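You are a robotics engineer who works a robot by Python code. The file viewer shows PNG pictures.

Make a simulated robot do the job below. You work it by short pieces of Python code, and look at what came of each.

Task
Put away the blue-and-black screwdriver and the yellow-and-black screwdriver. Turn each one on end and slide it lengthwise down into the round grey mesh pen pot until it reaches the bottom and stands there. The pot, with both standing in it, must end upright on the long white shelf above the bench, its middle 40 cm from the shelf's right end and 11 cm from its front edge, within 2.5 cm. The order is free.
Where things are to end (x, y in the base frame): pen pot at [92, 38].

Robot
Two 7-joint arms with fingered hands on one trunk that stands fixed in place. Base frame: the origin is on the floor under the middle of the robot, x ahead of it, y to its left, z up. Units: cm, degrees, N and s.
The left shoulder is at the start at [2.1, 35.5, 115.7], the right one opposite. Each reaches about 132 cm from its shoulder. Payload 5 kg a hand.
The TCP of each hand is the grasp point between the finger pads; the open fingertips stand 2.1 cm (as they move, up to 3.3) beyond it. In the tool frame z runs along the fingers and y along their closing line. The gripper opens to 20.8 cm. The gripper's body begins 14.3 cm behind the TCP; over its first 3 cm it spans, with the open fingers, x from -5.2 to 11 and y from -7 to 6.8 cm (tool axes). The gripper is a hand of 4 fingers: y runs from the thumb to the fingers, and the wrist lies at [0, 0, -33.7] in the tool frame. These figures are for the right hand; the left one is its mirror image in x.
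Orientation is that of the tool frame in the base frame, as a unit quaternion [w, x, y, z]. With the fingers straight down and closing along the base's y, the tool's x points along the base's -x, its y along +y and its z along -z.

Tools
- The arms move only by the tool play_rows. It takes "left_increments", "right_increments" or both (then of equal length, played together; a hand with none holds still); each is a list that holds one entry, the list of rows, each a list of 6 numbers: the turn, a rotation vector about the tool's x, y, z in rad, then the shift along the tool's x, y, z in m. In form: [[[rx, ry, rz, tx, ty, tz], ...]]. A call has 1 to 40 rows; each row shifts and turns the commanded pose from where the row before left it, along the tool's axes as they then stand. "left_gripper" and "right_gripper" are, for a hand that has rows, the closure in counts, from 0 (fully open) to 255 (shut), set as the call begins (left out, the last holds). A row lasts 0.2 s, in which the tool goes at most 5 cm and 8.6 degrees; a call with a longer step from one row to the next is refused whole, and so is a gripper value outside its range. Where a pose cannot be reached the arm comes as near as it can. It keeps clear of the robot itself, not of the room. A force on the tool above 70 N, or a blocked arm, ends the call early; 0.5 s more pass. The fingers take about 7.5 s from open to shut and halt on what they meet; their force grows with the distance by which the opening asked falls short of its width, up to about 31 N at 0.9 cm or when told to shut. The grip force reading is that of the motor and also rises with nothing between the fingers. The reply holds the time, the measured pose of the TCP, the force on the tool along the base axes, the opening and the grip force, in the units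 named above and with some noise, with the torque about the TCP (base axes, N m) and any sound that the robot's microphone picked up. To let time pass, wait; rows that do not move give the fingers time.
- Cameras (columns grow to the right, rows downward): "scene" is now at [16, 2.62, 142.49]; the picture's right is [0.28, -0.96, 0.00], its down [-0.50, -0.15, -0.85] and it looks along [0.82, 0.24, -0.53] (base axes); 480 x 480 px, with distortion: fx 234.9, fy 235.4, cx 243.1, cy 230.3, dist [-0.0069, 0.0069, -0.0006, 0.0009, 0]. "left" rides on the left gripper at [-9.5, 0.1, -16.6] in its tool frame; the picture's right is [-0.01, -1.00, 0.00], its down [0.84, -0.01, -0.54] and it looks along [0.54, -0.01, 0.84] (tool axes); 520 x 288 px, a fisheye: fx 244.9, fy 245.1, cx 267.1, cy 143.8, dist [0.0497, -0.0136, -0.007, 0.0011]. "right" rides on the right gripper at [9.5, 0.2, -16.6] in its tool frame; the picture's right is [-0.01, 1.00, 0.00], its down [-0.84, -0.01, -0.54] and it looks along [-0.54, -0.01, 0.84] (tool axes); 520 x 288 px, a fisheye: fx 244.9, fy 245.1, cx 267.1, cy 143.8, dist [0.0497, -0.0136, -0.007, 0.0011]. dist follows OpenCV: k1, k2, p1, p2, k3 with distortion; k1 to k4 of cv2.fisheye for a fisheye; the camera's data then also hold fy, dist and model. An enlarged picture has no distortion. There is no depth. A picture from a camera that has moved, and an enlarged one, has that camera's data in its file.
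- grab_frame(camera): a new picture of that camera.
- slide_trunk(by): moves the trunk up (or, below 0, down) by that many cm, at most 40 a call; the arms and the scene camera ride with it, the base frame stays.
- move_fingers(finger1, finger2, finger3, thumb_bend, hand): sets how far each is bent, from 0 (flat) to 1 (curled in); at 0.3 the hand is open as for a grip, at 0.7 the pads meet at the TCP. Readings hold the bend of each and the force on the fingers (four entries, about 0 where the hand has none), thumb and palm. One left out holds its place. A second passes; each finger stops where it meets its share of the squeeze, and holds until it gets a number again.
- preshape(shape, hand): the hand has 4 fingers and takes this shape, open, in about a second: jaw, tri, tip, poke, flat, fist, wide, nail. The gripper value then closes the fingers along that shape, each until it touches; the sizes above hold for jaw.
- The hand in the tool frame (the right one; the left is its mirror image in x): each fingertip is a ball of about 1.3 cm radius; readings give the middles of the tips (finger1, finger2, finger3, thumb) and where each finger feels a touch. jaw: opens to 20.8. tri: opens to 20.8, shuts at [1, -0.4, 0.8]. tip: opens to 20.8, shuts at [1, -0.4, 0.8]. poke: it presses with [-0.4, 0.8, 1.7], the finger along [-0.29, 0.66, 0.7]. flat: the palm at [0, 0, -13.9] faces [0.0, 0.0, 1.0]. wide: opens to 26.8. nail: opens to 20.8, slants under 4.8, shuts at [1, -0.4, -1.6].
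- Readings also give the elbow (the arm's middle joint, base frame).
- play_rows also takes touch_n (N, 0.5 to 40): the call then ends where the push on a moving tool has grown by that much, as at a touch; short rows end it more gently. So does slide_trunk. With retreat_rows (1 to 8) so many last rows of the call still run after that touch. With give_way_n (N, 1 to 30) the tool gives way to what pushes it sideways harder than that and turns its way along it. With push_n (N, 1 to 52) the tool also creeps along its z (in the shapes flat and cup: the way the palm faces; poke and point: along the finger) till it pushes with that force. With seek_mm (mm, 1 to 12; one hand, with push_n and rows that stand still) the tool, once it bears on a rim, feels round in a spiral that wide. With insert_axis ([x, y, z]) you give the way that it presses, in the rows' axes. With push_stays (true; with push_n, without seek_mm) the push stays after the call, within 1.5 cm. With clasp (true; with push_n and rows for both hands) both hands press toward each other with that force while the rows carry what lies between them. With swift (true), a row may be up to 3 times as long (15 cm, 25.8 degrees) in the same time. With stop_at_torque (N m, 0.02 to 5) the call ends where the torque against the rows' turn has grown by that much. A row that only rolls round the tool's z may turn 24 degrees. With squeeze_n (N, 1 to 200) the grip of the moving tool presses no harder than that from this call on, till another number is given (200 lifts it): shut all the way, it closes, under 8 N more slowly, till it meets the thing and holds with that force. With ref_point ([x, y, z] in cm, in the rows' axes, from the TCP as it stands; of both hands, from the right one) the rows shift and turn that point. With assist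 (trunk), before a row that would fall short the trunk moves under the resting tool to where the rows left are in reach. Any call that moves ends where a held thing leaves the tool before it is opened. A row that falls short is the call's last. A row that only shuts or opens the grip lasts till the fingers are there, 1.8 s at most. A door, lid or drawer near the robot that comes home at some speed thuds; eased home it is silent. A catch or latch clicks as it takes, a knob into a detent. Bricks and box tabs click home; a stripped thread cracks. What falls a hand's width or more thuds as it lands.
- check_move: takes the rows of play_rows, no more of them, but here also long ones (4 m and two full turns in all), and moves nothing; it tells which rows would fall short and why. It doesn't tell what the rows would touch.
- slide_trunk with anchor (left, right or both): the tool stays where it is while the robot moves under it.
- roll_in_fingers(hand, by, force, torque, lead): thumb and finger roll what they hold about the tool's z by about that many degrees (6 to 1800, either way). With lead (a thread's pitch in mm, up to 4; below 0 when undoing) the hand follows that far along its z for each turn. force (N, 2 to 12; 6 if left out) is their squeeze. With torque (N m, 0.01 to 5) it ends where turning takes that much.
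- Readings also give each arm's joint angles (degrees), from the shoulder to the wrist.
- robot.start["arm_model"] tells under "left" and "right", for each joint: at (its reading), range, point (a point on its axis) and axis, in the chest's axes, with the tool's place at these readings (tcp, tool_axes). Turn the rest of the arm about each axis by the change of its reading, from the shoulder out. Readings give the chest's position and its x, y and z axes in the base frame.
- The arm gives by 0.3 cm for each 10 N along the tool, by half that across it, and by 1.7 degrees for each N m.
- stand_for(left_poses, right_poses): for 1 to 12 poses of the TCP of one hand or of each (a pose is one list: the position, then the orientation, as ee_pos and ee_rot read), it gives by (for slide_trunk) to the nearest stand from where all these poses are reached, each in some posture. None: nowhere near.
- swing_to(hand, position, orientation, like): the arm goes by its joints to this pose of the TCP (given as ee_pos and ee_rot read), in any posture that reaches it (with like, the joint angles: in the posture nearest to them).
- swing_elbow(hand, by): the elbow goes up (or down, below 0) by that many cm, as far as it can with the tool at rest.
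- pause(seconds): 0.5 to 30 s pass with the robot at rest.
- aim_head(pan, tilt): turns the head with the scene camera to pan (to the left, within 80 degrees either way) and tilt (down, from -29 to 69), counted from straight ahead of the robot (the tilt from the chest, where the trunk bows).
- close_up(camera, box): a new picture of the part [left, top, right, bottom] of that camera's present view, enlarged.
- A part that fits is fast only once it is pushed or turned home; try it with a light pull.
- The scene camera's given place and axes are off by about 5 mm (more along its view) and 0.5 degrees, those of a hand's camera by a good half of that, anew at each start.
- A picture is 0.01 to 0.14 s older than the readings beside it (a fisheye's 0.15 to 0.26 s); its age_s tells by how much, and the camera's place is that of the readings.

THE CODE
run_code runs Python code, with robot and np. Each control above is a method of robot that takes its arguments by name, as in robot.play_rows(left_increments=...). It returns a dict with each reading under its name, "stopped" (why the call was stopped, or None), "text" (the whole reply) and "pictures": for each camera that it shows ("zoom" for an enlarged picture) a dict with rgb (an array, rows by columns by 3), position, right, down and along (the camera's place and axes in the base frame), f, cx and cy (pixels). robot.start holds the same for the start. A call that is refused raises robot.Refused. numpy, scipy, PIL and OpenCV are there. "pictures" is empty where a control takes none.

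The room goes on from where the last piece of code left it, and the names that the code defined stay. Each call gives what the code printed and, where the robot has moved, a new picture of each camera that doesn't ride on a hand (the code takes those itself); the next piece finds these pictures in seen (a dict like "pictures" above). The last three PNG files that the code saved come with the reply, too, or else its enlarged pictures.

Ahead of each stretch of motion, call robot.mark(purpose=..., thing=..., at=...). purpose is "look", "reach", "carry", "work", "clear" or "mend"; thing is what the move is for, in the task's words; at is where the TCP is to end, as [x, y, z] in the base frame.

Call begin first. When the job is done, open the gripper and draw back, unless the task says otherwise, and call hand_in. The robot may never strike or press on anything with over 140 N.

Request:
begin()

```text
The code runs in /workdir/runs/start0.
t: 0.0
left_ee_pos: [49.42, 28.8, 151.51]
left_ee_rot: [0.0, -0.107, 0.994, 0.0]
left_wrist_force: [-1.2, -0.3, -0.7]
left_moment: [0.02, -0.01, 0.03]
left_gripper_width: 20.82
left_gripper_force: 0.1
left_shape: jaw
left_bend: [0.3, 0.3, 0.3, 0.3]
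left_finger forces: [0.0, 0.0, 0.0, 0.1, 0.0, 0.0]
left_fingertips: [[-2.96, 11.7, 0.8], [2.9, 11.69, 0.77], [2.98, -11.73, 0.83], [-2.95, -11.69, 0.82]]
left_joint angles: [167.2, 22.0, -130.6, 70.5, -26.8, 115.2, -41.3]
left_elbow: [15.49, 51.96, 162.27]
right_ee_pos: [44.97, -12.96, 154.82]
right_ee_rot: [0.0, -0.106, 0.994, 0.001]
right_wrist_force: [1.0, -0.2, 0.9]
right_moment: [-0.03, 0.03, 0.0]
right_gripper_width: 20.81
right_gripper_force: 0.1
right_shape: jaw
right_bend: [0.3, 0.3, 0.3, 0.3]
right_finger forces: [0.0, 0.0, 0.1, 0.1, 0.0, 0.1]
right_fingertips: [[2.92, 11.61, 0.86], [-2.86, 11.56, 0.89], [-2.91, -11.65, 0.91], [2.88, -11.71, 0.87]]
right_joint angles: [169.6, 7.9, -130.9, 62.9, -14.5, 115.2, 119.8]
right_elbow: [13.68, -39.63, 165.31]
trunk travel left (down, up): [-53.4, 8.7]
chest position: [0.02, -0.07, 115.47]
chest axes: [[1.0, 0.0, -0.0023], [0.0, 1.0, 0.0], [0.0023, 0.0, 1.0]]
head pan, tilt: [16.4, 31.8]
at 0 s; pictures: scene
```

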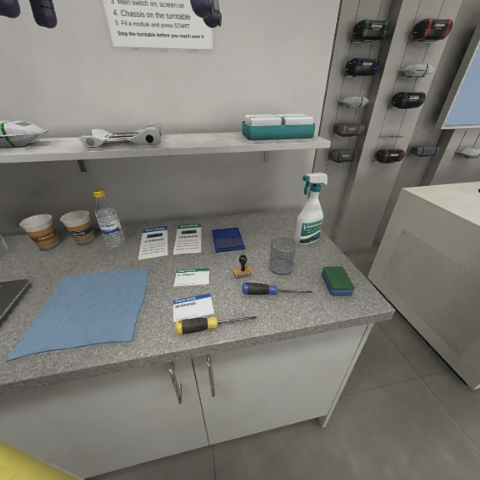

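```python
import numpy as np, cv2, json
from PIL import Image
s=robot.start
print(s.keys())
print({k:v for k,v in s['pictures']['scene'].items() if k!='rgb'})
print(json.dumps(s['arm_model'],default=str))
z1=robot.close_up(camera='scene',box=[160,220,340,400])
z2=robot.close_up(camera='scene',box=[160,50,340,230])
print({k:v for k,v in z1['pictures']['zoom'].items() if k!='rgb'})
print(z1['pictures']['zoom']['rgb'].shape)
print(z1['text'])
```

```text
dict_keys(['stopped', 'text', 't', 'left_ee_pos', 'left_ee_rot', 'left_wrist_force', 'left_moment', 'left_gripper_width', 'left_gripper_force', 'left_shape', 'left_bend', 'left_finger forces', 'left_fingertips', 'left_joint angles', 'left_elbow', 'right_ee_pos', 'right_ee_rot', 'right_wrist_force', 'right_moment', 'right_gripper_width', 'right_gripper_force', 'right_shape', 'right_bend', 'right_finger forces', 'right_fingertips', 'right_joint angles', 'right_elbow', 'trunk travel left (down, up)', 'chest position', 'chest axes', 'head pan, tilt', 'pictures', 'arm_model'])
{'position': array([ 16.  ,   2.62, 142.49]), 'right': array([ 0.283 , -0.9591,  0.    ]), 'down': array([-0.5047, -0.1489, -0.8504]), 'along': array([ 0.8156,  0.2407, -0.5262]), 'f': 234.9, 'cx': 243.1, 'cy': 230.3, 'fy': 235.4, 'dist': array([-0.0069,  0.0069, -0.0006,  0.0009,  0.    ]), 'model': 'radial', 'age_s': 0.021}
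{"left": {"at": [167.17, 21.97, -130.57, 70.49, -26.76, 115.16, -41.25], "range": [[-66.0, 170.0], [-23.0, 147.0], [-147.0, 147.0], [2.0, 144.0], [-164.0, 164.0], [-115.0, 115.0], [-172.0, 172.0]], "point": [[2.0, 26.86, 0.0], [2.0, 35.53, 0.0], [5.15, 41.25, 13.82], [15.09, 51.98, 46.57], [25.88, 46.05, 56.0], [49.1, 28.81, 69.66], [49.12, 28.81, 64.16]], "axis": [[0.0, -1.0, 0.0], [-0.975, 0.0, 0.2222], [-0.206, -0.3741, -0.9042], [0.6866, 0.6031, -0.406], [-0.726, 0.539, -0.427], [0.5956, 0.8033, 0.0013], [-0.0024, 0.0002, 1.0]], "slides": [false, false, false, false, false, false, false], "tcp": [49.18, 28.8, 35.95], "tool_axes": [[-0.9774, -0.2112, -0.0023], [-0.2112, 0.9774, -0.0007], [0.0024, -0.0002, -1.0]]}, "right": {"at": [169.6, 7.85, -130.88, 62.91, -14.49, 115.16, 119.79], "range": [[-66.0, 170.0], [-23.0, 147.0], [-147.0, 147.0], [2.0, 144.0], [-164.0, 164.0], [-115.0, 115.0], [-172.0, 172.0]], "point": [[2.0, -26.86, 0.0], [2.0, -35.53, 0.0], [4.74, -37.62, 14.9], [13.58, -39.71, 49.59], [23.16, -32.32, 59.3], [44.63, -12.98, 73.02], [44.65, -12.97, 67.52]], "axis": [[0.0, -1.0, 0.0], [0.9836, 0.0, -0.1806], [0.1789, -0.1366, 0.9743], [-0.7275, 0.6483, 0.2245], [0.6712, 0.6047, 0.4289], [-0.6688, 0.7435, -0.0016], [0.0041, 0.0015, -1.0]], "slides": [false, false, false, false, false, false, false], "tcp": [44.77, -12.93, 39.3], "tool_axes": [[-0.9775, -0.211, -0.0044], [-0.211, 0.9775, 0.0006], [0.0041, 0.0015, -1.0]]}}
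{'position': array([ 16.  ,   2.62, 142.49]), 'right': array([ 0.283 , -0.9591,  0.    ]), 'down': array([-0.5047, -0.1489, -0.8504]), 'along': array([ 0.8156,  0.2407, -0.5262]), 'f': 625.0, 'cx': 221.9, 'cy': 27.5, 'age_s': 0.021}
(480, 480, 3)
2.66 times; it has an f, cx and cy of its own
at 0 s; pictures: 002_zoom.png, 003_zoom.png
```

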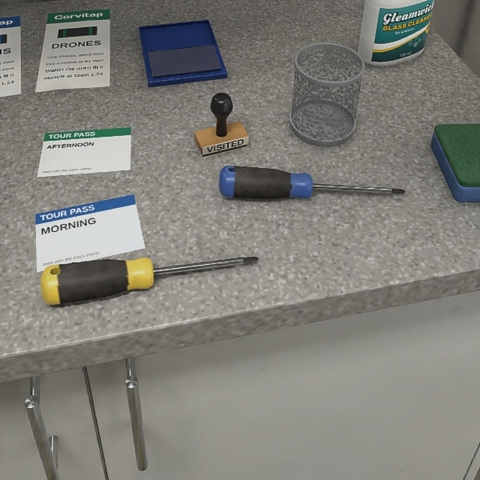

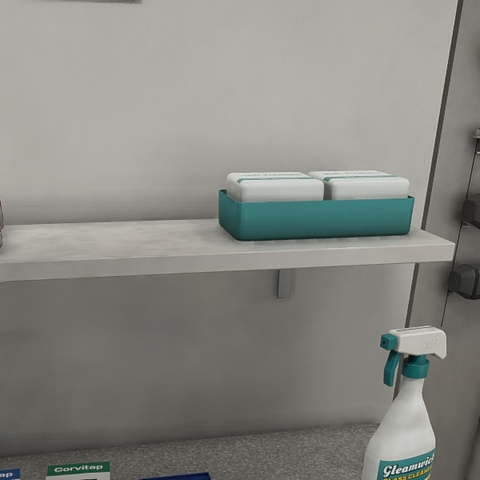

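```python
R0=robot.grab_frame(camera='right')['pictures']['right']
L0=robot.grab_frame(camera='left')['pictures']['left']
S0=robot.grab_frame(camera='scene')['pictures']['scene']
def info(p): print({k:v for k,v in p.items() if k!='rgb'})
info(R0);info(L0)
def save(p,name,k=2):
    im=p['rgb'] if isinstance(p,dict) else p
    Image.fromarray(cv2.resize(np.asarray(im),None,fx=k,fy=k,interpolation=cv2.INTER_CUBIC)).save(name)
save(R0,'r0.png');save(L0,'l0.png');save(S0,'s0.png')
```

```text
{'position': array([ 35.57, -14.76, 171.38]), 'right': array([-1.958e-01,  9.807e-01,  6.000e-04]), 'down': array([0.8246, 0.1642, 0.5413]), 'along': array([ 0.5308,  0.1065, -0.8408]), 'f': 244.9, 'cx': 267.1, 'cy': 143.8, 'fy': 245.1, 'dist': array([ 0.0497, -0.0136, -0.007 ,  0.0011]), 'model': 'fisheye', 'age_s': 0.223}
{'position': array([ 58.53,  31.15, 167.94]), 'right': array([ 2.255e-01, -9.743e-01,  6.000e-04]), 'down': array([-0.8204, -0.1896,  0.5395]), 'along': array([-0.5255, -0.1221, -0.842 ]), 'f': 244.9, 'cx': 267.1, 'cy': 143.8, 'fy': 245.1, 'dist': array([ 0.0497, -0.0136, -0.007 ,  0.0011]), 'model': 'fisheye', 'age_s': 0.232}
at 0 s; pictures: r0.png, l0.png, s0.png
```

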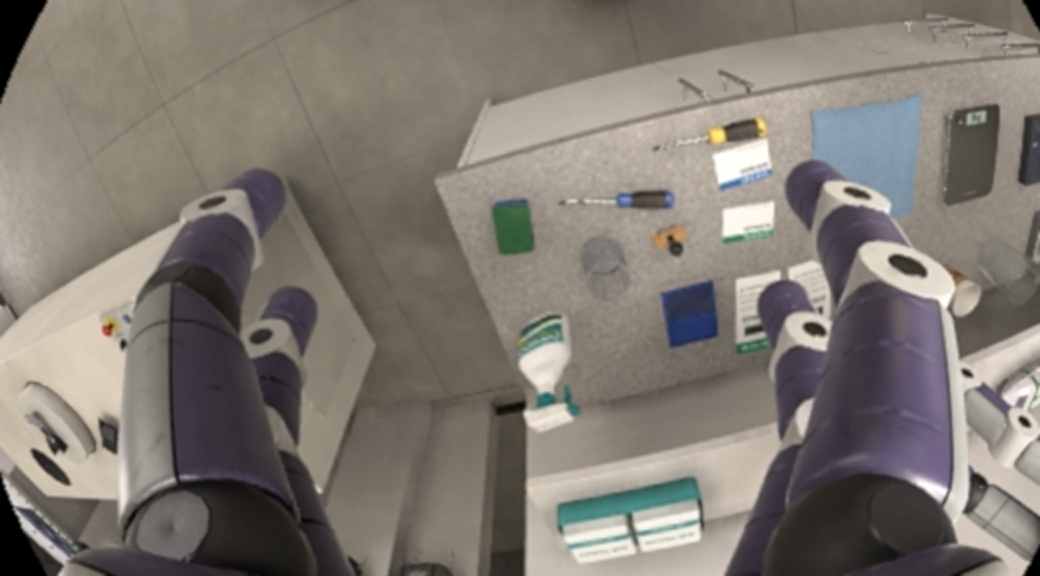

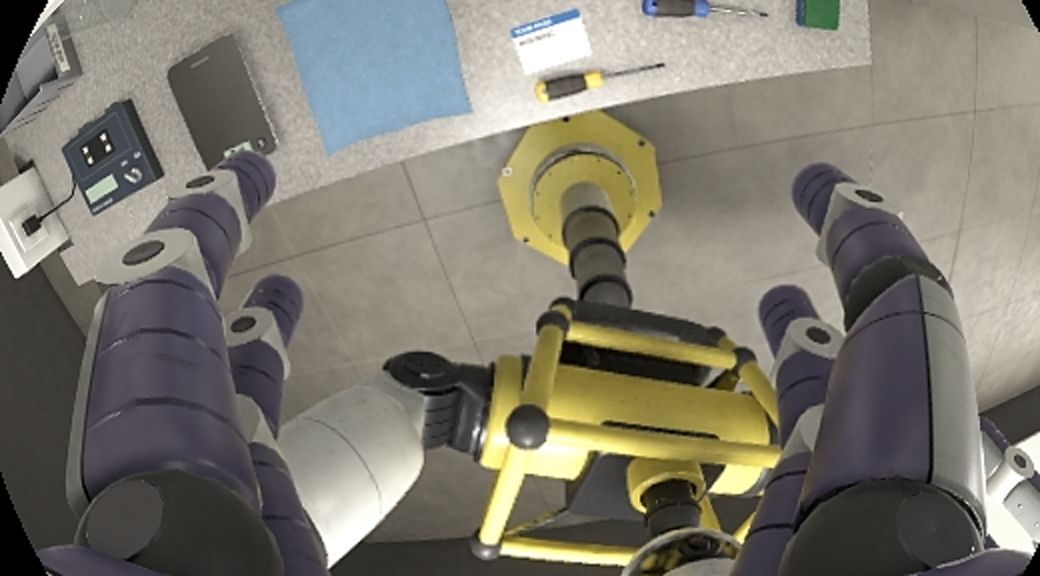

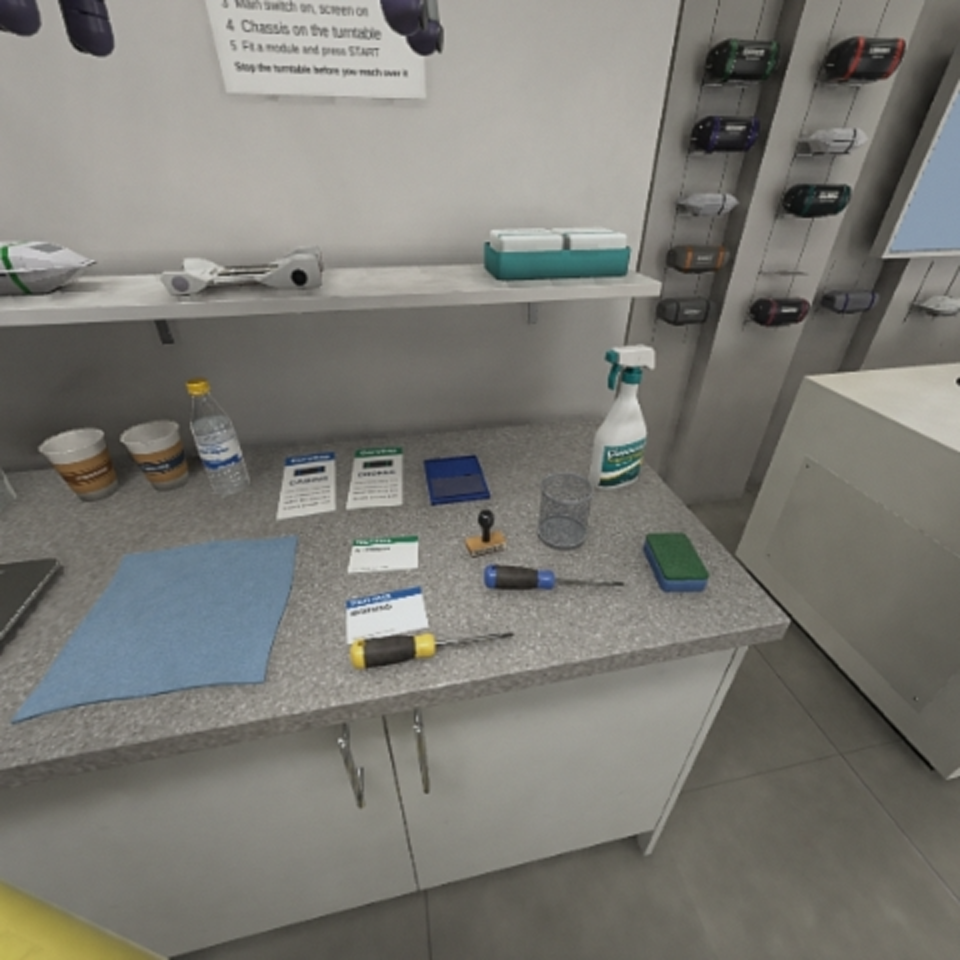

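```python
def ray(p,u,v):
    if p.get('model')=='fisheye':
        K=np.array([[p['f'],0,p['cx']],[0,p['fy'],p['cy']],[0,0,1.]])
        xy=cv2.fisheye.undistortPoints(np.array([[[u,v]]],float),K,np.array(p['dist']))[0,0]
    elif p.get('model')=='radial':
        K=np.array([[p['f'],0,p['cx']],[0,p['fy'],p['cy']],[0,0,1.]])
        xy=cv2.undistortPoints(np.array([[[u,v]]],float),K,np.array(p['dist']))[0,0]
    else:
        xy=np.array([(u-p['cx'])/p['f'],(v-p['cy'])/p.get('fy',p['f'])])
    d=xy[0]*p['right']+xy[1]*p['down']+p['along']
    return np.array(p['position'],float),d/np.linalg.norm(d)
def proj(p,X):
    X=np.atleast_2d(np.array(X,float))-p['position']
    c=np.stack([X@p['right'],X@p['down'],X@p['along']],1)
    K=np.array([[p['f'],0,p['cx']],[0,p.get('fy',p['f']),p['cy']],[0,0,1.]])
    if p.get('model')=='fisheye':
        return cv2.fisheye.projectPoints(c[None],np.zeros(3),np.zeros(3),K,np.array(p['dist']))[0][0]
    return cv2.projectPoints(c,np.zeros(3),np.zeros(3),K,np.array(p.get('dist',np.zeros(5))))[0][:,0]
def tri(*obs):
    A=np.zeros((3,3));b=np.zeros(3);rs=[]
    for p,u,v in obs:
        o,d=ray(p,u,v);M=np.eye(3)-np.outer(d,d);A+=M;b+=M@o;rs.append((o,M))
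    X=np.linalg.solve(A,b)
    return X.round(2),[round(float(np.linalg.norm(M@(X-o))),2) for o,M in rs]
def onz(p,u,v,z):
    o,d=ray(p,u,v);return (o+d*(z-o[2])/d[2]).round(2)
def zoom(cam,box): return robot.close_up(camera=cam,box=[int(b) for b in box])['pictures']['zoom']
Za=zoom('scene',[170,270,260,360])
Zb=zoom('right',[270,40,400,170])
Zc=zoom('left',[250,0,400,100])
for z,n in((Za,'a.png'),(Zb,'b.png'),(Zc,'c.png')):
    print(z['rgb'].shape);save(z,n)
```

```text
(480, 480, 3)
(520, 520, 3)
(520, 520, 3)
at 0 s; pictures: a.png, b.png, c.png
```

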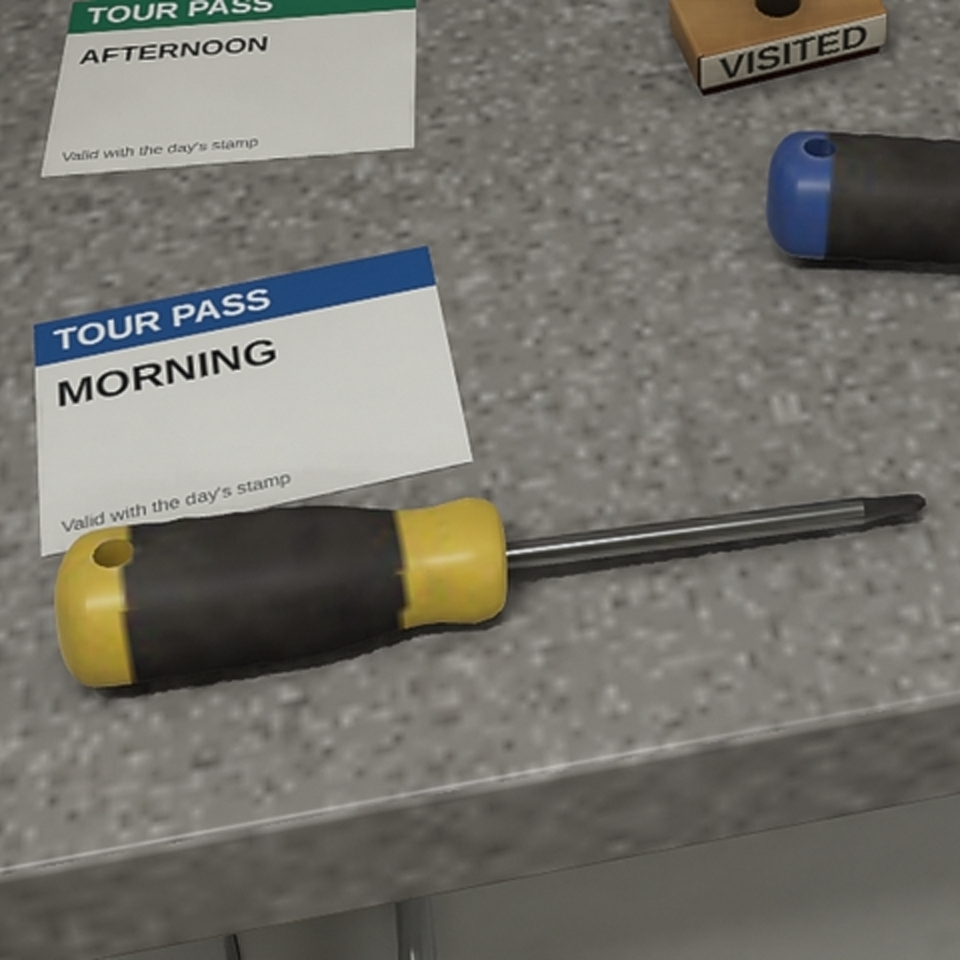

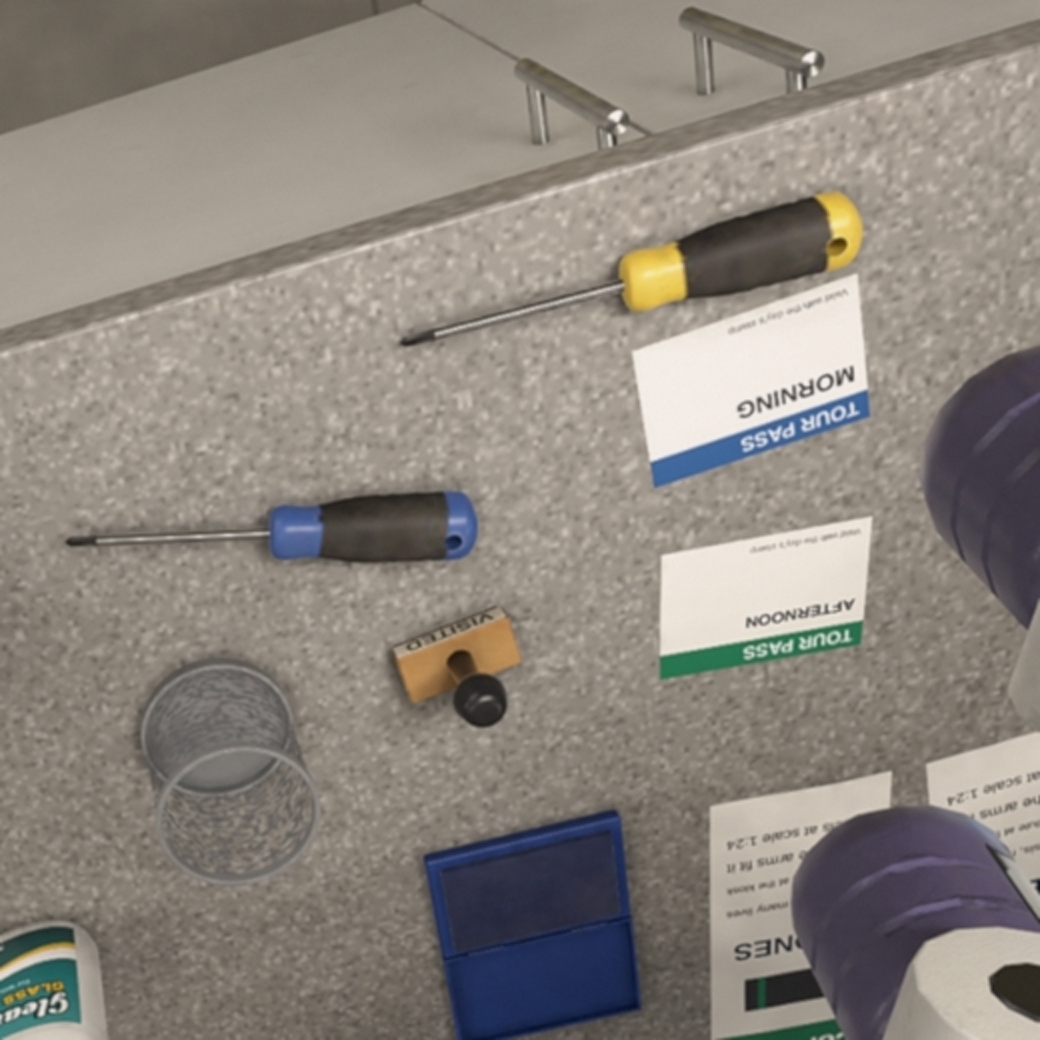

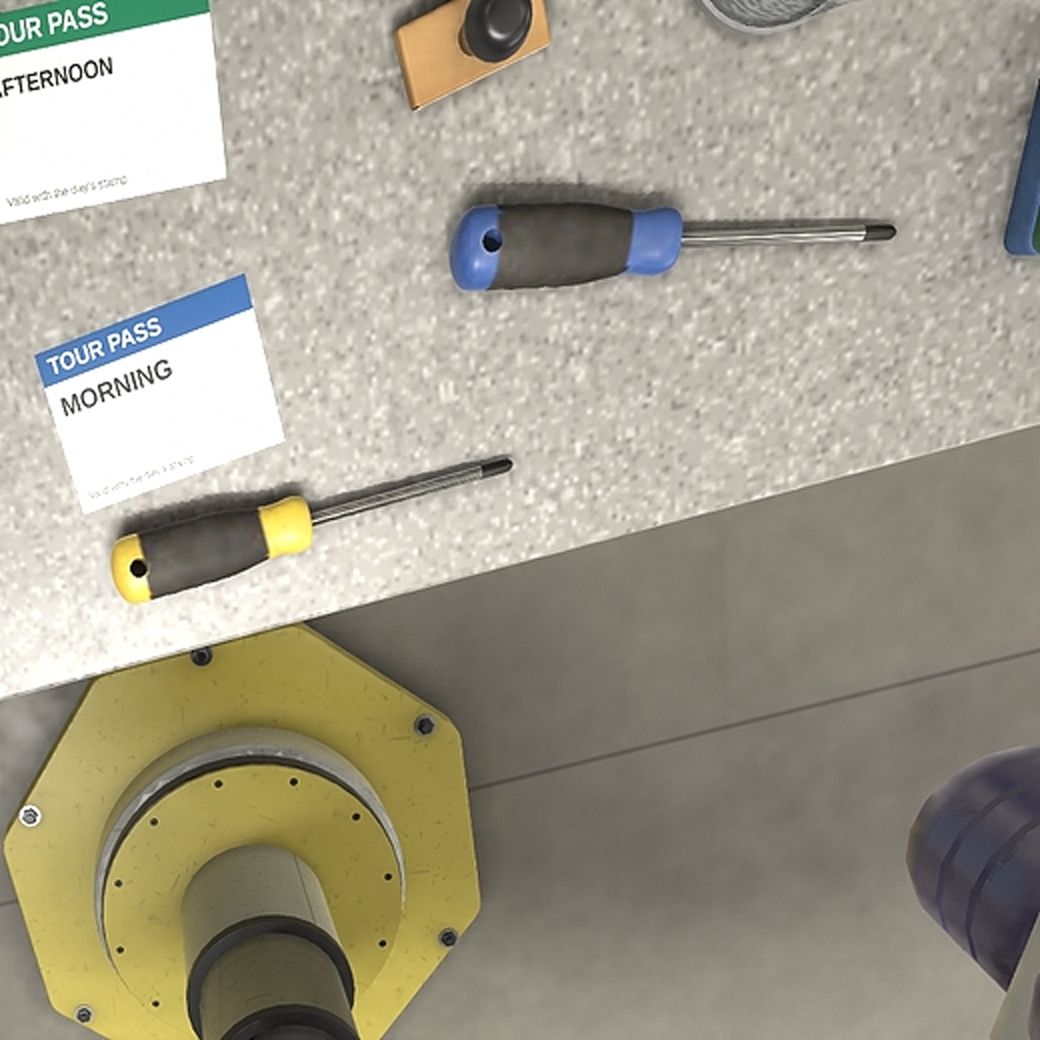

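```python
def h(p,u,v,k=2): return (p,(u+0.5)/k-0.5,(v+0.5)/k-0.5)
pts={
'cardTL':[h(Za,34,325),h(Zb,870,416),h(Zc,35,355)],
'cardTR':[h(Za,428,246),h(Zb,655,487),h(Zc,245,274)],
'cardBR':[h(Za,472,461),h(Zb,633,351),h(Zc,285,440)],
'cardBL':[h(Za,41,556),h(Zb,857,275),h(Zc,83,514)],
'card2BR':[h(Za,414,147),h(Zb,661,555),h(Zc,226,178)],
'ytip':[h(Za,926,503),h(Zb,401,343),h(Zc,513,463)],
'yneck':[h(Za,506,555),h(Zb,622,287),h(Zc,312,518)],
'yhole':[h(Za,113,553),h(Zb,837,246),h(Zc,138,568)],
'yend':[h(Za,57,612),h(Zb,862,228),h(Zc,112,572)],
'bhole':[h(Za,819,148),h(Zb,454,541),h(Zc,491,241)],
'bend':[h(Za,767,195),h(Zb,477,524),h(Zc,450,249)],
'btip':[h(Zb,66,541),h(Zc,896,232)],
'bneck':[h(Zb,270,533),h(Zc,682,238)],
}
for k,v in pts.items(): print(k,tri(*v), tri(*v[-2:])[0])
Zd=zoom('scene',[235,220,325,310])
Ze=zoom('right',[250,200,400,288])
Zf=zoom('scene',[140,100,260,180])
for z,n in((Zd,'a.png'),(Ze,'b.png'),(Zf,'c.png')):
    print(z['rgb'].shape);save(z,n)
```

```text
cardTL (array([53.9 , 33.74, 91.33]), [0.47, 0.43, 0.16]) [53.95 33.73 90.51]
cardTR (array([59.35, 24.88, 91.38]), [0.51, 0.43, 0.18]) [59.44 24.74 90.68]
cardBR (array([53.14, 21.03, 91.39]), [0.51, 0.42, 0.17]) [53.16 20.85 90.74]
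cardBL (array([47.68, 29.92, 91.34]), [0.43, 0.42, 0.04]) [47.66 29.88 90.6 ]
card2BR (array([62.71, 26.73, 91.35]), [0.54, 0.45, 0.16]) [62.84 26.6  90.61]
ytip (array([54.78,  9.86, 91.87]), [0.56, 0.42, 0.19]) [54.81  9.57 91.41]
yneck (array([50.17, 18.86, 92.43]), [0.52, 0.4, 0.18]) [50.19 18.64 91.9 ]
yhole (array([46.29, 26.77, 94.37]), [0.43, 0.43, 0.07]) [46.24 26.72 93.6 ]
yend (array([45.52, 28.01, 93.02]), [0.32, 0.26, 0.17]) [45.5  27.95 92.59]
bhole (array([62.99, 14.87, 94.38]), [0.56, 0.44, 0.19]) [63.08 14.61 93.8 ]
bend (array([62.41, 16.21, 92.86]), [0.49, 0.39, 0.16]) [62.49 15.99 92.35]
btip (array([67.74, -3.89, 91.58]), [0.07, 0.07]) [67.74 -3.89 91.58]
bneck (array([65.13,  5.91, 92.35]), [0.2, 0.2]) [65.13  5.91 92.35]
(480, 480, 3)
(520, 520, 3)
(480, 480, 3)
at 0 s; pictures: a.png, b.png, c.png
```

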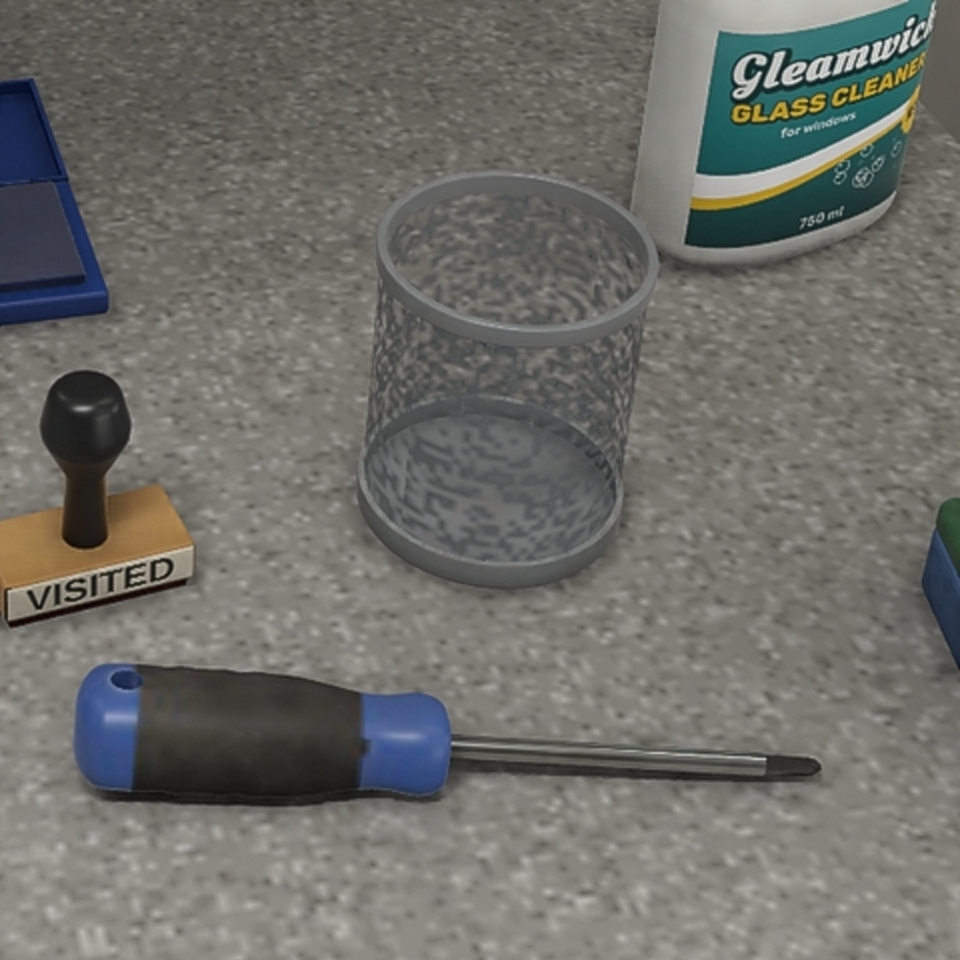

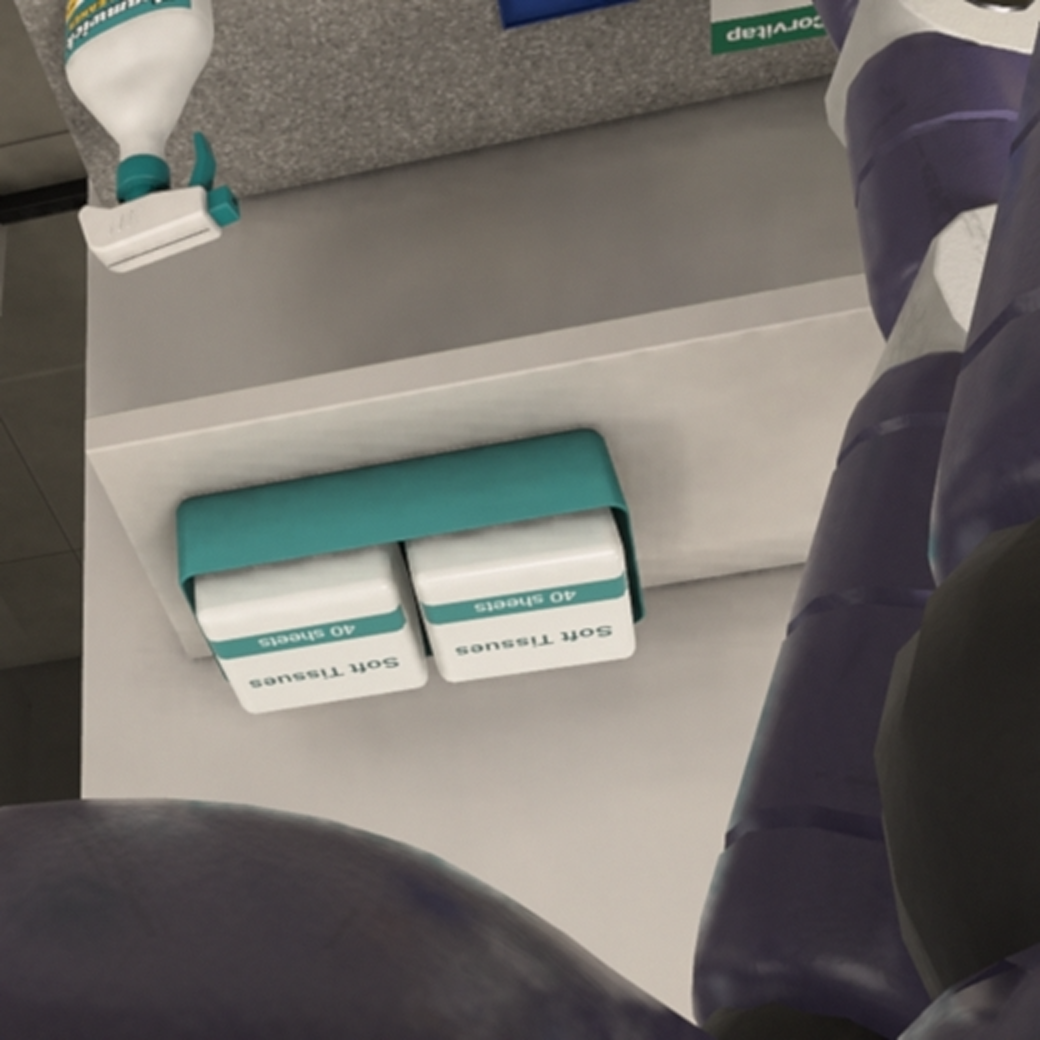

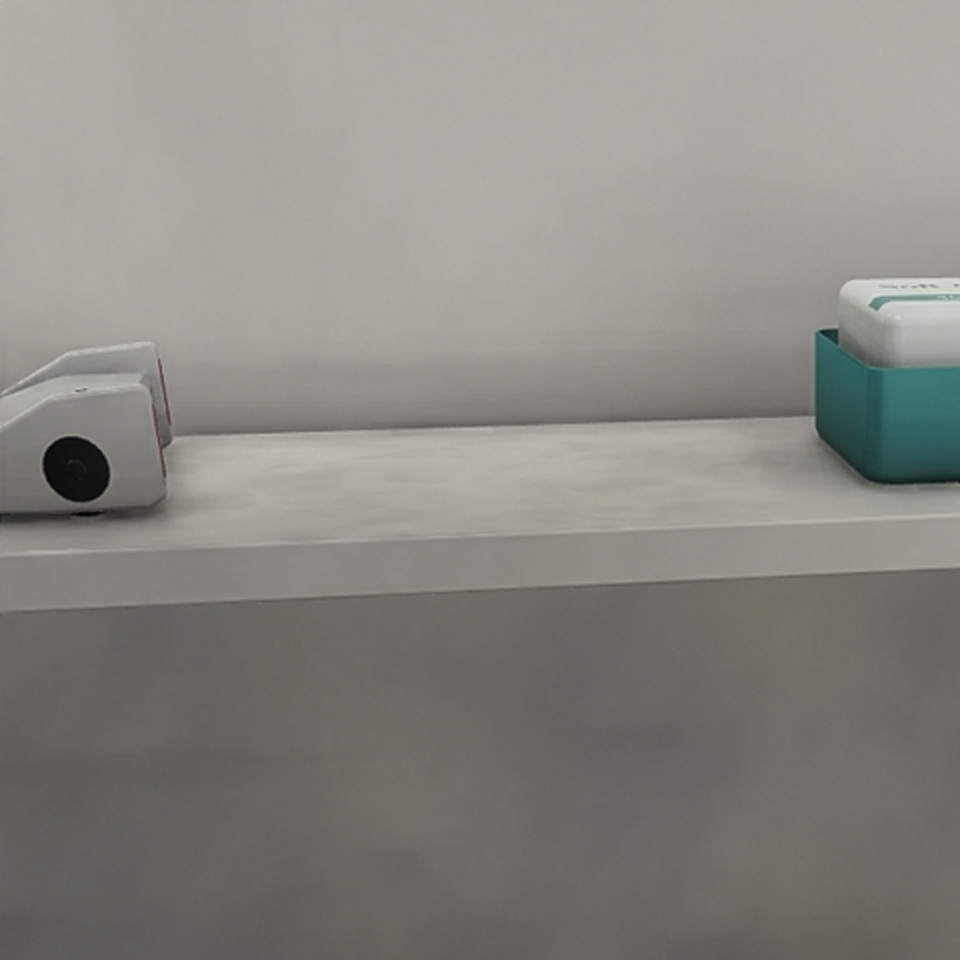

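```python
Zg=zoom('scene',[235,90,335,190])
Zh=zoom('right',[270,100,340,170])
Zi=zoom('scene',[290,160,410,330])
for z,n in((Zg,'a.png'),(Zh,'b.png'),(Zi,'c.png')):
    print(z['rgb'].shape);save(z,n)
```

```text
(480, 480, 3)
(520, 520, 3)
(480, 480, 3)
at 0 s; pictures: a.png, b.png, c.png
```

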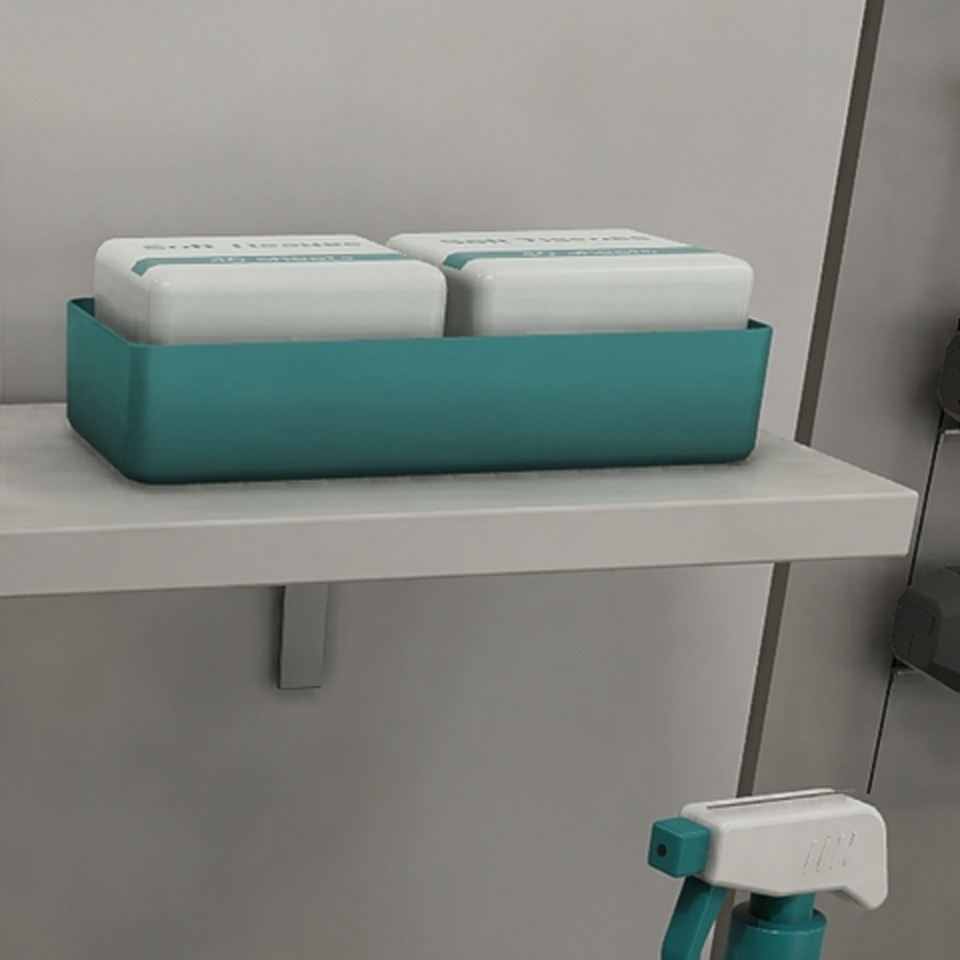

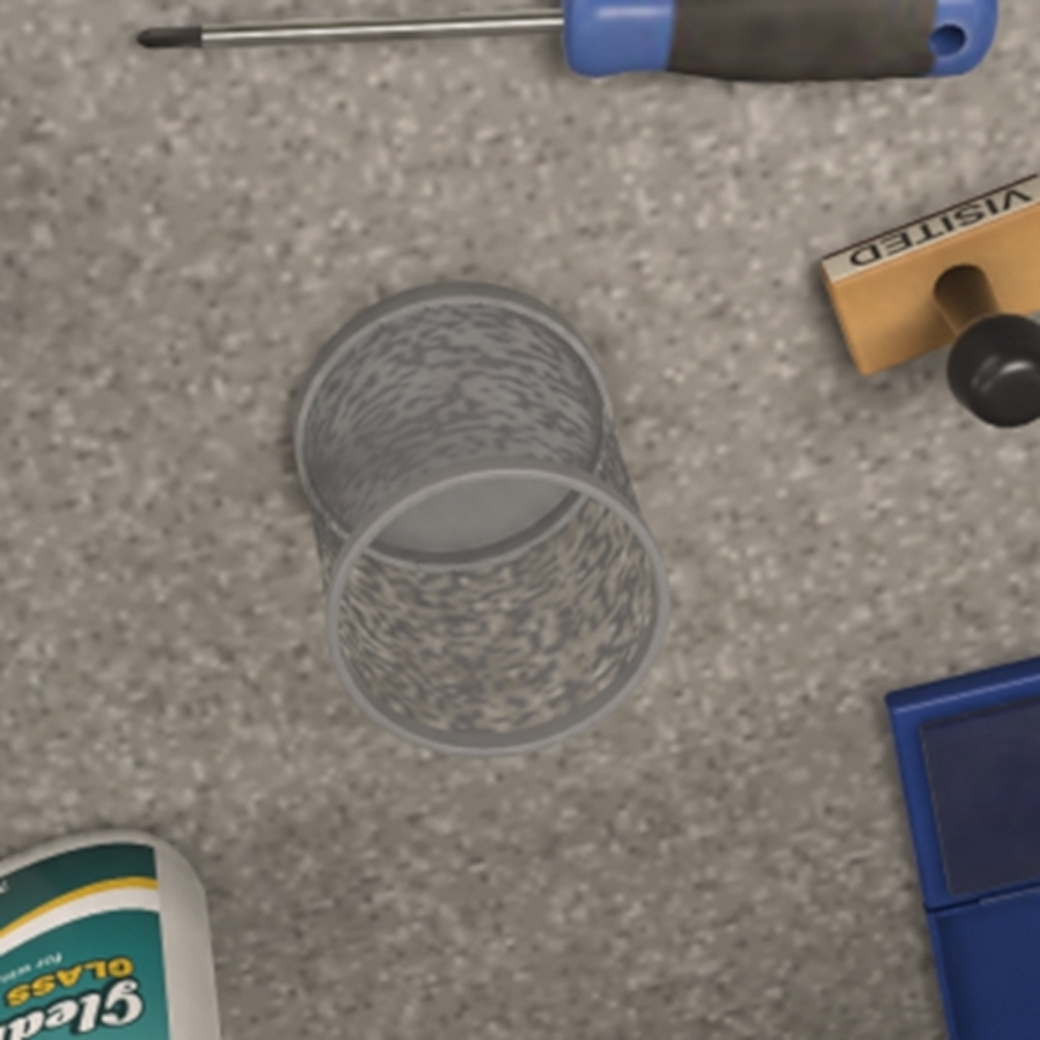

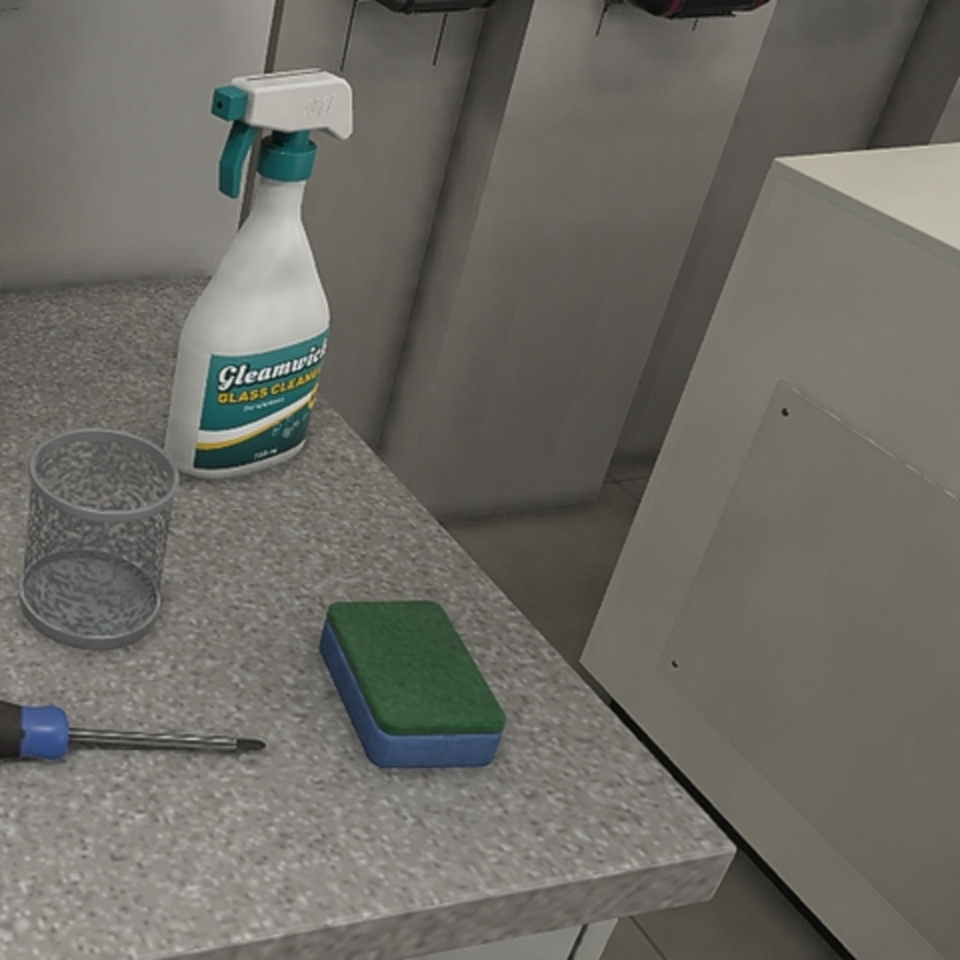

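```python
from scipy.optimize import least_squares
from scipy.spatial.transform import Rotation as Rot, Slerp
for z in (Za,Zd,Zf,Zg,Zi,S0): z['cam']='scene'
for z in (Zb,Ze,Zh,R0): z['cam']='right'
for z in (Zc,L0): z['cam']='left'
pts['btip'].insert(0,h(Zd,822,767)); pts['bneck'].insert(0,h(Zd,451,746))
pts['shelfC']=[h(Zg,918,493),h(Ze,86,452)]
pts['shelfCb']=[h(Zg,908,554),h(Ze,86,419)]
pts['nozzle']=[h(Zg,661,850),h(Ze,234,204)]
pts['benchC']=[h(Zi,735,849),h(R0,437,179),h(L0,871,64)]
pts['card2BL']=[h(Za,41,177),h(Zb,872,518)]
use=['cardTL','cardTR','cardBR','cardBL','card2BR','card2BL','ytip','yhole','bhole','btip','shelfC','nozzle','benchC']
flat=['cardTL','cardTR','cardBR','cardBL','card2BR','card2BL']
cams=['scene','right','left']
def corr(p,x):
    i=cams.index(p['cam']);d=x[6*i:6*i+6];Rm=Rot.from_rotvec(np.radians(d[3:])).as_matrix()
    q=dict(p);q['position']=p['position']+d[:3]
    for k in('right','down','along'):q[k]=Rm@p[k]
    return q
def res(x):
    r=[]
    for i,c in enumerate(cams):
        sp,sr=(0.35,0.35) if c=='scene' else (0.2,0.25)
        r+=list(x[6*i:6*i+3]/sp)+list(x[6*i+3:6*i+6]/sr)
    zs=[]
    for j,k in enumerate(use):
        X=x[18+3*j:21+3*j]
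        if k in flat: zs.append(X[2])
        for p,u,v in pts[k]:
            r+=list((proj(corr(p,x),X)[0]-[u,v])/0.8)
    r+=list((np.array(zs)-np.mean(zs))/0.03)
    return np.array(r)
x0=np.concatenate([np.zeros(18)]+[tri(*pts[k])[0] for k in use])
sol=least_squares(res,x0);XC=sol.x
print(XC[:18].reshape(3,6).round(2),sol.cost)
cov=np.linalg.inv(sol.jac.T@sol.jac);print(np.sqrt(np.diag(cov))[18:21])
P={}
for k,v in pts.items():
    P[k],e=tri(*[(corr(p,XC),u,w) for p,u,w in v]);print(k,P[k],e)
C=lambda p:corr(p,XC)
# pot rim fit
rimS=[(378,250),(400,203),(450,178),(510,172),(580,186),(635,219),(658,262),(640,299),(590,322),(530,330),(460,318),(405,290)]
rimR=[(329,620),(345,552),(410,491),(510,468),(600,487),(655,545),(668,600),(645,675),(580,733),(485,756),(400,735),(348,685)]
def rr(x):
    r=[]
    for Z,L in((Zd,rimS),(Zh,rimR)):
        for u,v in L:
            o,d=ray(*h(C(Z),u,v));X=o+d*(x[2]-o[2])/d[2];r.append(np.hypot(X[0]-x[0],X[1]-x[1])-x[3])
    return r
so=least_squares(rr,[76,5,100,4]);print('rim',so.x,np.round(so.fun,2))
zb=P['cardTL'][2]
print('pot base',[onz(*h(C(Zd),u,v),zb) for u,v in[(360,505),(400,558),(500,587),(580,570),(620,520)]])
zs=P['shelfC'][2]
print('shelf front',[onz(*h(C(Ze),u,v),zs) for u,v in[(86,452),(500,377),(865,309)]],'back',[onz(*h(C(Ze),u,v),zs) for u,v in[(190,659),(650,589),(803,564)]])
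print('shelf front S',[onz(*h(C(Zf),u,v),zs) for u,v in[(0,555),(480,535),(958,514)]],'back',[onz(*h(C(Zf),u,v),zs) for u,v in[(175,436),(810,416)]])
print('tray',[onz(*h(C(Zf),u,v),zs) for u,v in[(870,483),(817,433)]],'chassis',[onz(*h(C(Zf),u,v),zs) for u,v in[(165,512),(172,455)]])
print('bench edge',[onz(*h(C(Zc),u,v),zb) for u,v in[(0,697),(1038,424)]])
print('stamp top',tri(h(C(Zd),86,385),h(C(Zb),482,704),h(C(Zc),503,22)))
print('stamp base',[onz(*h(C(Zd),u,v),zb) for u,v in[(8,626),(194,583)]])
print('sponge',[onz(*h(C(Zi),u,v),zb) for u,v in[(375,767),(495,765),(320,650)]])
print('bottle',[onz(*h(C(Zi),u,v),zb) for u,v in[(170,465),(215,478),(303,450)]])
```

```text
[[-0.31 -0.19  0.31 -0.27  0.08 -0.24]
 [ 0.07  0.05  0.06  0.21 -0.12 -0.02]
 [ 0.03  0.01 -0.16  0.19 -0.06  0.09]] 6.452499232432226
[0.27072314 0.32117933 0.63852047]
cardTL [54.12 33.95 91.03] [0.01, 0.03, 0.03]
cardTR [59.59 25.02 91.08] [0.0, 0.02, 0.02]
cardBR [53.35 21.17 91.04] [0.01, 0.02, 0.03]
cardBL [47.87 30.12 91.  ] [0.03, 0.05, 0.07]
card2BR [62.97 26.88 91.07] [0.02, 0.02, 0.01]
ytip [55.    9.92 91.51] [0.03, 0.03, 0.02]
yneck [50.37 18.99 92.08] [0.06, 0.03, 0.06]
yhole [46.47 26.96 94.05] [0.04, 0.03, 0.04]
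yend [45.69 28.21 92.69] [0.13, 0.17, 0.08]
bhole [63.24 14.95 94.11] [0.01, 0.02, 0.01]
bend [62.65 16.3  92.57] [0.06, 0.04, 0.03]
btip [67.94 -3.51 91.6 ] [0.02, 0.01, 0.02]
bneck [65.32  6.28 92.25] [0.1, 0.12, 0.19]
shelfC [101.29  -2.64 126.93] [0.0, 0.0]
shelfCb [101.31  -2.67 124.93] [0.02, 0.02]
nozzle [ 91.99   3.96 116.78] [0.01, 0.01]
benchC [ 68.02 -25.44  90.94] [0.09, 0.27, 0.2]
card2BL [59.02 36.63 90.95] [0.02, 0.02]
rim [ 76.98188421   6.94698324 100.70882388   4.05043981] [ 0.04 -0.11 -0.06  0.01  0.01 -0.02  0.   -0.03 -0.13 -0.04 -0.    0.06
 -0.01  0.11  0.1  -0.01  0.04 -0.02 -0.02  0.02  0.06  0.05  0.01 -0.05]
pot base [array([75.66, 10.76, 91.03]), array([73.6 ,  9.12, 91.03]), array([73.18,  6.02, 91.03]), array([74.61,  3.8 , 91.03]), array([77.25,  2.87, 91.03])]
shelf front [array([101.29,  -2.64, 126.93]), array([ 91.11,  16.83, 126.93]), array([ 82.72,  32.54, 126.93])] back [array([120.76,   7.58, 126.93]), array([108.06,  32.26, 126.93]), array([103.93,  39.87, 126.93])]
shelf front S [array([ 73.48,  49.71, 126.93]), array([ 81.39,  34.8 , 126.93]), array([ 90.19,  18.63, 126.93])] back [array([ 95.57,  56.76, 126.93]), array([109.53,  30.41, 126.93])]
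tray [array([ 94.89,  23.44, 126.93]), array([105.24,  28.79, 126.93])] chassis [array([ 81.36,  48.11, 126.93]), array([ 91.53,  54.33, 126.93])]
bench edge [array([37.87, 32.57, 91.03]), array([ 62.46, -14.71,  91.03])]
stamp top (array([69.84, 17.96, 98.28]), [0.22, 0.27, 0.12])
stamp base [array([67.41, 19.67, 91.03]), array([70.75, 14.87, 91.03])]
sponge [array([68.54, -8.96, 91.03]), array([ 70.42, -14.86,  91.03]), array([76.75, -6.21, 91.03])]
bottle [array([92.88,  3.74, 91.03]), array([92.19,  0.68, 91.03]), array([97.36, -4.95, 91.03])]
at 0 s; pictures: none, as the robot has not moved
```

```python
def Rq(q): return Rot.from_quat([q[1],q[2],q[3],q[0]])
def qR(R): 
    q=R.as_quat();return [float(q[3]),float(q[0]),float(q[1]),float(q[2])]
last=robot.start
def pose(hand,r=None):
    r=r or last
    return np.array(r[hand+'_ee_pos'],float),Rq(r[hand+'_ee_rot'])
def unit(v): v=np.array(v,float);return v/np.linalg.norm(v)
def frame(x,z):
    z=unit(z);x=unit(np.array(x)-np.dot(x,z)*z);return Rot.from_matrix(np.stack([x,np.cross(z,x),z],1))
def rows_from(p0,R0_,path):
    rows=[];p,R=p0,R0_
    for q,S in path:
        rows.append([float(a) for a in list((R.inv()*S).as_rotvec())+list(R.inv().apply(q-p)/100)]);p,R=q,S
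    return rows
def ease(n):
    t=np.arange(1,n+1)/n;return t*t*(3-2*t)
def bez(cps,t):
    c=[np.array(a,float) for a in cps]
    while len(c)>1:c=[(1-t)*a+t*b for a,b in zip(c[:-1],c[1:])]
    return c[0]
def curve(cps,Ra,Rb,n,r0=0,r1=1):
    sl=Slerp([0,1],Rot.concatenate([Ra,Rb]))
    return [(bez(cps,t),sl(np.clip((t-r0)/(r1-r0),0,1))) for t in ease(n)]
# finger geometry from right picture
p,R=pose('right')
for nm,(u,v),xx in [('tip',(815,190),2.9),('dist',(855,192),4.4),('mid',(905,263),4.8),('base',(915,520),5.3)]:
    o,d=ray(*h(R0,u,v));o=R.inv().apply(o-p);d=R.inv().apply(d);print(nm,(o+d*(xx-o[0])/d[0]).round(2))
# handle profile (yellow) from Zb
ya=unit(P['yend']-P['ytip']);ba=unit(P['bend']-P['btip']);print(ya,ba,np.linalg.norm(P['yend']-P['ytip']),np.linalg.norm(P['bend']-P['btip']))
def prof(Z,L,e,a):
    for u,v in L:
        o,d=ray(*h(C(Z),u,v));n=unit(np.cross(d,a));r=(o-e)@n
        t=np.linalg.lstsq(np.stack([d,-a],1),e-o,rcond=None)[0];print(round(-t[1],2),round(r,2),end=' | ')
    print()
prof(Za,[(70,550),(90,532),(130,526),(220,512),(300,506),(395,511),(430,506),(470,498),(498,508)],P['yend'],ya)
prof(Za,[(70,672),(90,686),(135,685),(230,672),(310,658),(402,628),(440,624),(480,622),(503,610)],P['yend'],ya)
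p,R=pose('left')
gy=P['yend']-4.4*ya
Ry=frame(-ya*[1,1,0],[0,0,-1])
path=curve([p,[gy[0],gy[1],125],[gy[0],gy[1],104]],R,Ry,26,0,0.95)
rows=rows_from(p,R,path);print(np.abs(rows).max(0))
r=robot.check_move(left_increments=[rows]);print(r)
```

```text
tip [ 2.9  11.93  1.15]
dist [ 4.4  11.   -2.78]
mid [ 4.8   8.82 -8.27]
base [  5.3    4.26 -14.61]
[-0.45288583  0.88971879  0.05740121] [-0.25770833  0.96506653  0.04725465] 20.55705718238873 20.527082111201292
0.38 1.18 | 0.83 1.52 | 1.73 1.55 | 3.77 1.63 | 5.6 1.56 | 7.79 1.21 | 8.61 1.23 | 9.55 1.3 | 10.2 1.01 | 
0.35 -1.4 | 0.78 -1.75 | 1.77 -1.85 | 3.88 -1.83 | 5.68 -1.75 | 7.8 -1.36 | 8.68 -1.37 | 9.6 -1.44 | 10.15 -1.24 | 
[0.         0.         0.11074282 0.00323079 0.00236038 0.02757056]
{'stopped': None, 'text': 'every row is in reach\nleft fingertips at the last pose, as now bent (base frame): [[35.8, 21.6, 103.2], [38.5, 16.4, 103.2], [59.3, 27.0, 103.2], [56.7, 32.2, 103.2]]', 'every row is in reach': '', 'left fingertips at the last pose, as now bent (base frame)': [[35.8, 21.6, 103.2], [38.5, 16.4, 103.2], [59.3, 27.0, 103.2], [56.7, 32.2, 103.2]], 'pictures': {}}
at 0 s; pictures: scene
```

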